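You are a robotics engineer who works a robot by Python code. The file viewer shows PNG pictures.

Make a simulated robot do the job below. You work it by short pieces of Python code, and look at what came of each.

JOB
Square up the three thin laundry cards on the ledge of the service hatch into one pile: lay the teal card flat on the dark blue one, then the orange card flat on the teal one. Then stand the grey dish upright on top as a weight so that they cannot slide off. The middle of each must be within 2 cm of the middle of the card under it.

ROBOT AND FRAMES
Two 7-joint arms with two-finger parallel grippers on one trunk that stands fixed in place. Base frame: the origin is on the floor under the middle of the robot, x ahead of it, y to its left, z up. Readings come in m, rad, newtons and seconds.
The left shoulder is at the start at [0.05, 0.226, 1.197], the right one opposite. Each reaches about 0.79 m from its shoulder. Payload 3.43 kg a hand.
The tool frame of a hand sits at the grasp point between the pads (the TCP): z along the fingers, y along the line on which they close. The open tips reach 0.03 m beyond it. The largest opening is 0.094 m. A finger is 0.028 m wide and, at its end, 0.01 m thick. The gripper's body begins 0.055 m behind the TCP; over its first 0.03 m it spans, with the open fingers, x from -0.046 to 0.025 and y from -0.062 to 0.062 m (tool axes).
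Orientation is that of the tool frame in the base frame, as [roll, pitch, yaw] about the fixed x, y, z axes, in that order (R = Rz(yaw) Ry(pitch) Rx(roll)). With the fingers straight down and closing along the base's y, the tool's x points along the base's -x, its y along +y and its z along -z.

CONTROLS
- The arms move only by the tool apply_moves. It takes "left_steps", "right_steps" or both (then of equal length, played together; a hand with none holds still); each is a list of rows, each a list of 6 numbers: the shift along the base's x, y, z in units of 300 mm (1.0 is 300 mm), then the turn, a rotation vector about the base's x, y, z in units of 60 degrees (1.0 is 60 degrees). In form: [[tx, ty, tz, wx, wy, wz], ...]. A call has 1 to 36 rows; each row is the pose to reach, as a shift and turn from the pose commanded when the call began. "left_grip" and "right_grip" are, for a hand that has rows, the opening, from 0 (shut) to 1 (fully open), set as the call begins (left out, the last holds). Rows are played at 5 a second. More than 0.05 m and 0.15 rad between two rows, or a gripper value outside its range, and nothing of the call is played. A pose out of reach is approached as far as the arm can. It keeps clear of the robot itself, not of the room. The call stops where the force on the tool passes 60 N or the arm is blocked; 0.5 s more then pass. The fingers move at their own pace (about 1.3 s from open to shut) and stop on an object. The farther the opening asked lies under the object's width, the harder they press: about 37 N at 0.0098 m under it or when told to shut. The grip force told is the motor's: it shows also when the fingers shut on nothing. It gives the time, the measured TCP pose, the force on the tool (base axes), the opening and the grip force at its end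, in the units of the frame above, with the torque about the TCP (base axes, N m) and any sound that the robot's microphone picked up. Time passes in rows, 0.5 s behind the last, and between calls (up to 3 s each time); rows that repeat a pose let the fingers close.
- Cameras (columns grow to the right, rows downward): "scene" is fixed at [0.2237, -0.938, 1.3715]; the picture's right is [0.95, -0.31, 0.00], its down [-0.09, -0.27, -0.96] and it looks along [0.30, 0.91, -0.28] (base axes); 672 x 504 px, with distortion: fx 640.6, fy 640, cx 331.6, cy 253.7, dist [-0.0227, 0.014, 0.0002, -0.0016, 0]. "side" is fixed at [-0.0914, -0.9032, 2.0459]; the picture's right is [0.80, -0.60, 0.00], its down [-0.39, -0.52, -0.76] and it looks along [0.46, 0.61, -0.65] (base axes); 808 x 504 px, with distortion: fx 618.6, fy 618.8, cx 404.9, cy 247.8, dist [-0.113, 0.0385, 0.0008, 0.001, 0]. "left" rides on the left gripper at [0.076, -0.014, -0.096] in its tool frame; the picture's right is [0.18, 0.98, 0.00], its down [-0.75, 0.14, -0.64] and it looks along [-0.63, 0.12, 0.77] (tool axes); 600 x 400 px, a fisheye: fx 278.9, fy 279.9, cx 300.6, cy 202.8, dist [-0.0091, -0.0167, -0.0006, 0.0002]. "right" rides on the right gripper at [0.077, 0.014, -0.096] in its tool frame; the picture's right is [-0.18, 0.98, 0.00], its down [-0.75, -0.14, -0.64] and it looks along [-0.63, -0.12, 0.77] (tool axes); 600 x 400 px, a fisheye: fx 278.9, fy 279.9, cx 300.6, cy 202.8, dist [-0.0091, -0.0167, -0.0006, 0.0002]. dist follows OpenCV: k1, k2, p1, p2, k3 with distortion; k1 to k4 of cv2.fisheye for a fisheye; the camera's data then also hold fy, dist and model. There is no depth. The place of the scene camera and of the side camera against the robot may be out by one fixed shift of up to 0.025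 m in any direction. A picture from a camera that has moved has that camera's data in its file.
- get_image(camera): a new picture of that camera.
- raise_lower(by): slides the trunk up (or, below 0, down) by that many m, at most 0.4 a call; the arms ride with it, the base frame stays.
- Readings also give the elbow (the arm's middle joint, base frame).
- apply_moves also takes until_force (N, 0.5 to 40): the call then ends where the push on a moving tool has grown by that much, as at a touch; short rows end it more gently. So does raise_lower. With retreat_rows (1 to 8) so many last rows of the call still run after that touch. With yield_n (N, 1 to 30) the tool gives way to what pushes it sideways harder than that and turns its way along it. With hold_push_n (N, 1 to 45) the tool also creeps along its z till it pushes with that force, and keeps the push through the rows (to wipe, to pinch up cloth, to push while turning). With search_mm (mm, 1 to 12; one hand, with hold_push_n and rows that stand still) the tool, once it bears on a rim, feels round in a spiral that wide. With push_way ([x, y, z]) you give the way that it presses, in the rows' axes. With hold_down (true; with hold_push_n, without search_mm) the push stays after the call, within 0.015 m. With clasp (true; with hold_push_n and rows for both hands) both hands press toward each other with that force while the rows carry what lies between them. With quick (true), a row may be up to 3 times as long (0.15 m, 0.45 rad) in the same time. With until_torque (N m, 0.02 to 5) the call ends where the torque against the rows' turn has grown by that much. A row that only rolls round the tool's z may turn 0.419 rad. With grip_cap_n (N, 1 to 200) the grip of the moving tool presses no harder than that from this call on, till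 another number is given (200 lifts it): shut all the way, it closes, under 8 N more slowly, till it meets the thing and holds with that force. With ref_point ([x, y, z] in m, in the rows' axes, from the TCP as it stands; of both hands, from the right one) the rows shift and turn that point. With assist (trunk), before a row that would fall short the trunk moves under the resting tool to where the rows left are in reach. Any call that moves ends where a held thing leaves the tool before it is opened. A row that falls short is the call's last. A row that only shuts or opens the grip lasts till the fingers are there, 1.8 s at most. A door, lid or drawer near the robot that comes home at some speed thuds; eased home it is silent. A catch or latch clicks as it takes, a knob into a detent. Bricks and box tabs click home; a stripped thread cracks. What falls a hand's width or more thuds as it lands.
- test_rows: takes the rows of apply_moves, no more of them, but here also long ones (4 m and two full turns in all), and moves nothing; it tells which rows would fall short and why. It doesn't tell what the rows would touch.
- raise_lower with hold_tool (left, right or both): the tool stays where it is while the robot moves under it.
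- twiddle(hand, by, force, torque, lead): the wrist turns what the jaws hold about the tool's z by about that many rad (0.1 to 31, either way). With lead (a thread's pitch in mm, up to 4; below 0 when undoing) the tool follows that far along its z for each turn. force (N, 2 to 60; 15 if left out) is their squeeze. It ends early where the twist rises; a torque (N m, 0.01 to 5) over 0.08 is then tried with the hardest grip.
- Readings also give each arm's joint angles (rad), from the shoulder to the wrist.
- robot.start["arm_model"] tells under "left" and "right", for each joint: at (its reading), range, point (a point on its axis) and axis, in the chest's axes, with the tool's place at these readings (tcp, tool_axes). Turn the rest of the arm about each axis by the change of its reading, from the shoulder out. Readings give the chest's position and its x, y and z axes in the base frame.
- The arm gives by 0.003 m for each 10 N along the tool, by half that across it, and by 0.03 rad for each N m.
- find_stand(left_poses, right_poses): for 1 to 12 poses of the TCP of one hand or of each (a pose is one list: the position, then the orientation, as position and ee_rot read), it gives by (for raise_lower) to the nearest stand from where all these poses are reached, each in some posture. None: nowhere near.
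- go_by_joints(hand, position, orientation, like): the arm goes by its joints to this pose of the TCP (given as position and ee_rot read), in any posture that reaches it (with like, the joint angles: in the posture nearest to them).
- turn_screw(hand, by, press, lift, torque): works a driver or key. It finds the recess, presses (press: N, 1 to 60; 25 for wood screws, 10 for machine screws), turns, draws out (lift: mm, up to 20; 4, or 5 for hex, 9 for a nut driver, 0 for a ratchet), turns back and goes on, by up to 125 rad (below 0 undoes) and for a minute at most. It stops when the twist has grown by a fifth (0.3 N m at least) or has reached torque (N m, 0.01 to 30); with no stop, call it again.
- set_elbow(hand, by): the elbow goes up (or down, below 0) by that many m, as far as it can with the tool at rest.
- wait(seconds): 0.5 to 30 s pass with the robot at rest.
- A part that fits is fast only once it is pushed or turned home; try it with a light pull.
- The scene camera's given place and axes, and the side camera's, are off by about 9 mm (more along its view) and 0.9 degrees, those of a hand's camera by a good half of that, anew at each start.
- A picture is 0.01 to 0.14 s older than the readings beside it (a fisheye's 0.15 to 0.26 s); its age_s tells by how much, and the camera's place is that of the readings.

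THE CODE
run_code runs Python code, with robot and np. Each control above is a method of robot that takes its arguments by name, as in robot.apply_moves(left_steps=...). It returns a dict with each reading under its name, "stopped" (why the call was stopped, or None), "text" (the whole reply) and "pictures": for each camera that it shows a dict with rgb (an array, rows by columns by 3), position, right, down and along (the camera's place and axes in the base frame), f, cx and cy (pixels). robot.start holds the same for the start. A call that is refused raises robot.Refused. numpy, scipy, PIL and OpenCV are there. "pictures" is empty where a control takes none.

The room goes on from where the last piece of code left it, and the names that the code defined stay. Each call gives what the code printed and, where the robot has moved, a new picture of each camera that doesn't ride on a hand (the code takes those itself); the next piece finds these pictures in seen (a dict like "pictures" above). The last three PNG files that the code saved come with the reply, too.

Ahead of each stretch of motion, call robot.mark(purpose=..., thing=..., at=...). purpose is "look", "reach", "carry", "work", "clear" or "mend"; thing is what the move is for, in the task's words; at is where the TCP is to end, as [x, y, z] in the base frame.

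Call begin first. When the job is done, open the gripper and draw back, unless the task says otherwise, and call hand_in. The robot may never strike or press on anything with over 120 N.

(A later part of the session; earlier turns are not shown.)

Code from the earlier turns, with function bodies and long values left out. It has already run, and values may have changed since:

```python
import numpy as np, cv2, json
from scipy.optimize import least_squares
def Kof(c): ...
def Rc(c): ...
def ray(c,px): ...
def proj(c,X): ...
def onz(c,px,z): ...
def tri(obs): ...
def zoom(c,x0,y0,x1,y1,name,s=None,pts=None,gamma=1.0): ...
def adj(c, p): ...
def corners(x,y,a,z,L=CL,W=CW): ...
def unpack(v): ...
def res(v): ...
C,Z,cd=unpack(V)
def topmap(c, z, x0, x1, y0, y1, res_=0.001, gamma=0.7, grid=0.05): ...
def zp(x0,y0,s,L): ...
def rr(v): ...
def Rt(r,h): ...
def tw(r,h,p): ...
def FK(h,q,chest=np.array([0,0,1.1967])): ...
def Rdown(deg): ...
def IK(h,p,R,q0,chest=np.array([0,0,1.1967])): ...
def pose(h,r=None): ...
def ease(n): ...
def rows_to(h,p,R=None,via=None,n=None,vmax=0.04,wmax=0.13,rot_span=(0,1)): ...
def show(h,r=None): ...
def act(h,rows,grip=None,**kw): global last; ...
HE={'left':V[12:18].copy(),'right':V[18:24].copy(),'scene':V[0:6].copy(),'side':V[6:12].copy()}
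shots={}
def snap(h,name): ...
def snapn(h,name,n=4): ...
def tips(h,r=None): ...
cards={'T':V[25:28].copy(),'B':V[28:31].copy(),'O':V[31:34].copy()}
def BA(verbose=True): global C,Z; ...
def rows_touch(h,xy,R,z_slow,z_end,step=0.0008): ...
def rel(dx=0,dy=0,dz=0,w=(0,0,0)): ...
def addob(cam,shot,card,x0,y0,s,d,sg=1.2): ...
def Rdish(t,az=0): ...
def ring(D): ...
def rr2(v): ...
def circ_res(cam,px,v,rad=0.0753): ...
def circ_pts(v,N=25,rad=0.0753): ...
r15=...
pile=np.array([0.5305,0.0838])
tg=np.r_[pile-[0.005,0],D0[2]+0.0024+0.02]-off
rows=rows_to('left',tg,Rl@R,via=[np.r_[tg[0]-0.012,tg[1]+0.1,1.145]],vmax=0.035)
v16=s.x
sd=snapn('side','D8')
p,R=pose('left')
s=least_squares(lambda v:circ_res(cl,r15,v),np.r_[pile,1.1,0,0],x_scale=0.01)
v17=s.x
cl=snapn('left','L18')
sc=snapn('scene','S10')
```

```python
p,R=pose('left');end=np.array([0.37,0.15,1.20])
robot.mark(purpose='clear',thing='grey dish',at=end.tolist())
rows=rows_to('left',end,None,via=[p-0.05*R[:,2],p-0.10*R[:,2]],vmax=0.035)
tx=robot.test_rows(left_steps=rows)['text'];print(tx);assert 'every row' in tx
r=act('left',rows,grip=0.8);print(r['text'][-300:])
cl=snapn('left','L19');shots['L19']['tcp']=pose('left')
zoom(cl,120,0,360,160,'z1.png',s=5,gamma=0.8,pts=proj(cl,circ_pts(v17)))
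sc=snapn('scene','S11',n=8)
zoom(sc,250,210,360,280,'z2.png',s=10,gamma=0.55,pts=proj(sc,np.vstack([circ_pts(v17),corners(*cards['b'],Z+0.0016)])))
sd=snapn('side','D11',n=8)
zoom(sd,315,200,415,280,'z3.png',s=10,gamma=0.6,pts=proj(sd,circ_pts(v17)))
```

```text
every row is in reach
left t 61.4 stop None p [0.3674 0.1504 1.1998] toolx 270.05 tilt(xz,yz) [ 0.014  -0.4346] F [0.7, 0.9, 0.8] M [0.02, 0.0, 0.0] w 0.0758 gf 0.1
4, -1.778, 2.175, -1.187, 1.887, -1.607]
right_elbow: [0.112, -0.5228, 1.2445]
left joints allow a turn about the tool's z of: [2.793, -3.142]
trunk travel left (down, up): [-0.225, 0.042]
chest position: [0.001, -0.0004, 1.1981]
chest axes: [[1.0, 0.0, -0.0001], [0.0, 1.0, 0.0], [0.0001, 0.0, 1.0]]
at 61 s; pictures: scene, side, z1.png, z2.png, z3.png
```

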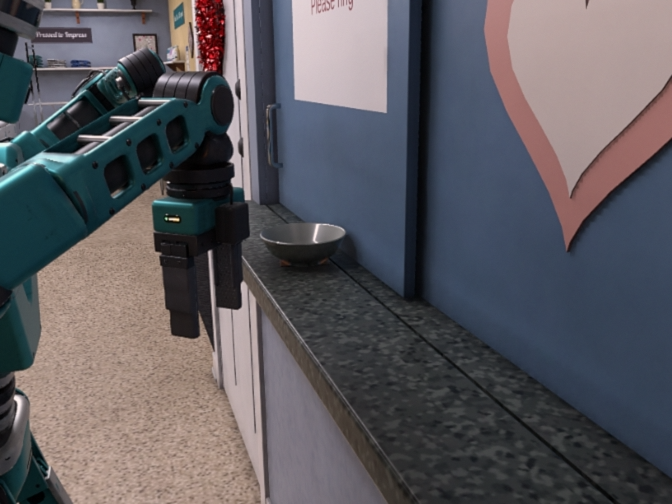

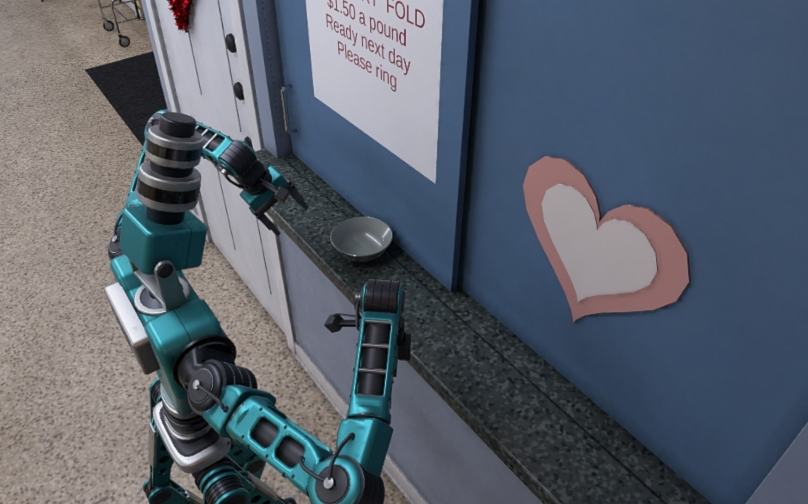

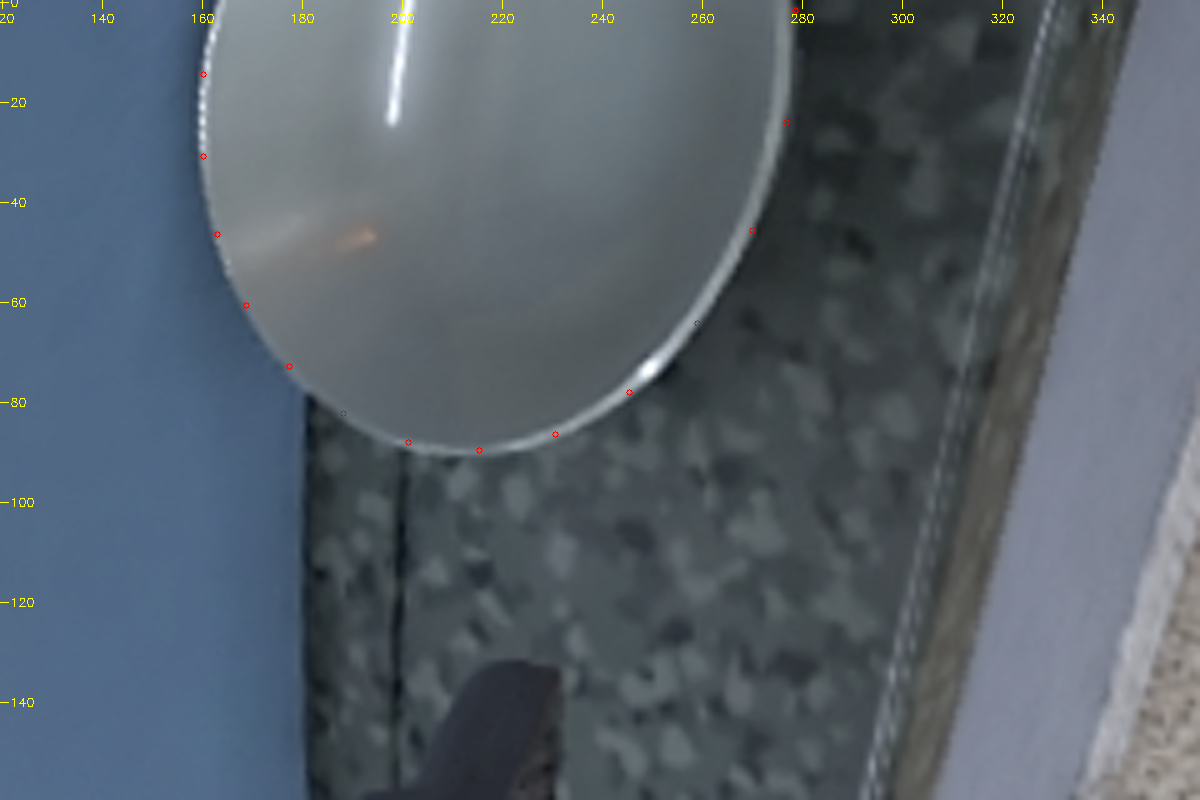

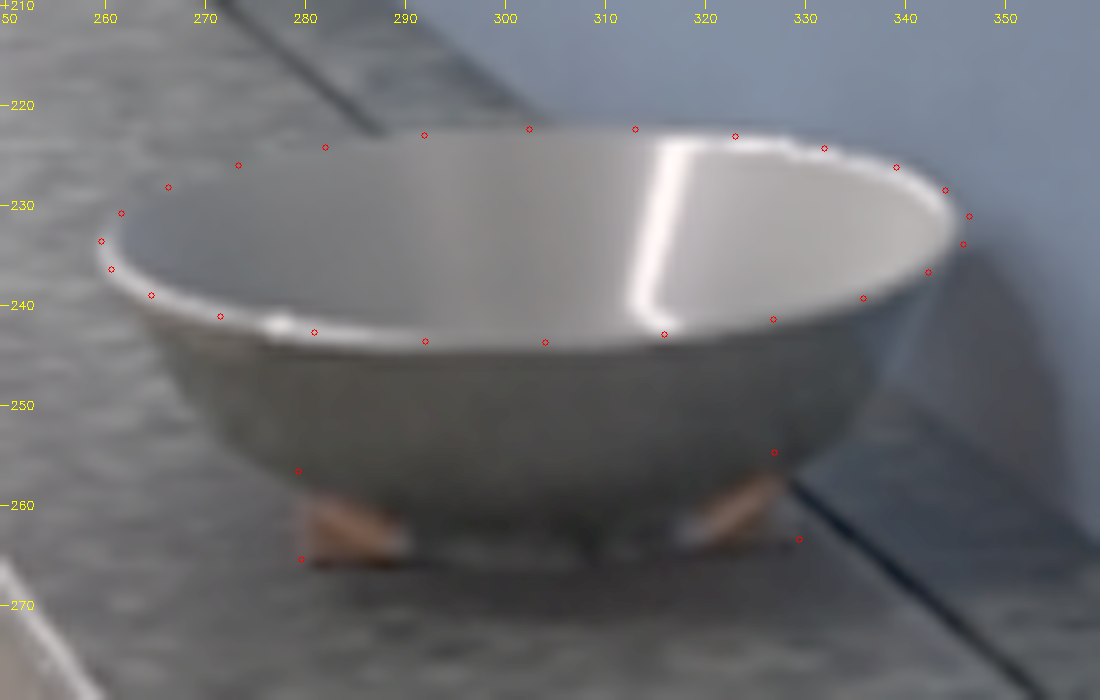

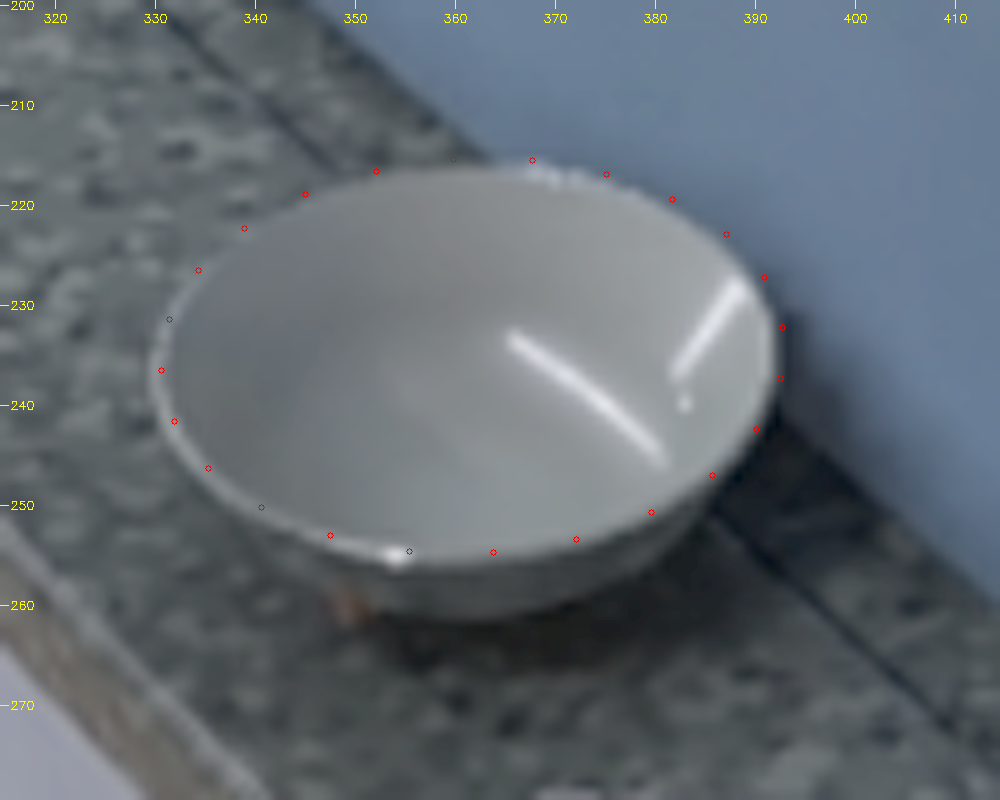

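```python
r18=zp(60,0,3,[(410,41),(505,62),(597,124),(680,225),(730,350),(751,477),(738,585),(702,664),(653,713),(410,697),(355,655),(306,605),(265,547),(232,483),(208,415),(196,345),(196,274),(210,206),(238,143),(283,91),(343,55)])
c18=adj(shots['L18'],HE['left'])
s=least_squares(lambda v:circ_res(c18,r18,v),v17,x_scale=0.01);print('dish',s.x.round(4),'tilt deg',np.degrees(np.hypot(*s.x[3:])).round(2))
c5=adj(shots['R5'],HE['right']);oc=onz(c5,zp(190,40,4,[(158,252),(585,164),(649,692),(323,738)]),Z+0.0016).mean(0)
c10=adj(shots['L10'],HE['left']);tc_=onz(c10,zp(200,60,4,[(244,90),(671,170),(507,656),(185,610)]),Z+0.0008).mean(0)
print('blue',cards['b'][:2].round(4),'teal',tc_.round(4),'orange',oc.round(4),'blue moved',np.linalg.norm(cards['b'][:2]-cards['B'][:2]).round(4))
print(np.abs(shots['S10']['rgb'][225:270,290:350].astype(float)-shots['S11']['rgb'][225:270,290:350]).mean())
```

```text
dish [ 0.5294  0.0831  1.0974 -0.0034 -0.0054] tilt deg 0.36
blue [0.5303 0.084 ] teal [0.5319 0.0839 1.0455] orange [0.5299 0.0836 1.0463] blue moved 0.0312
1.2362962962962962
at 61 s; pictures: none, as the robot has not moved
```

Request:
hand_in()

```text
Handed in.
```

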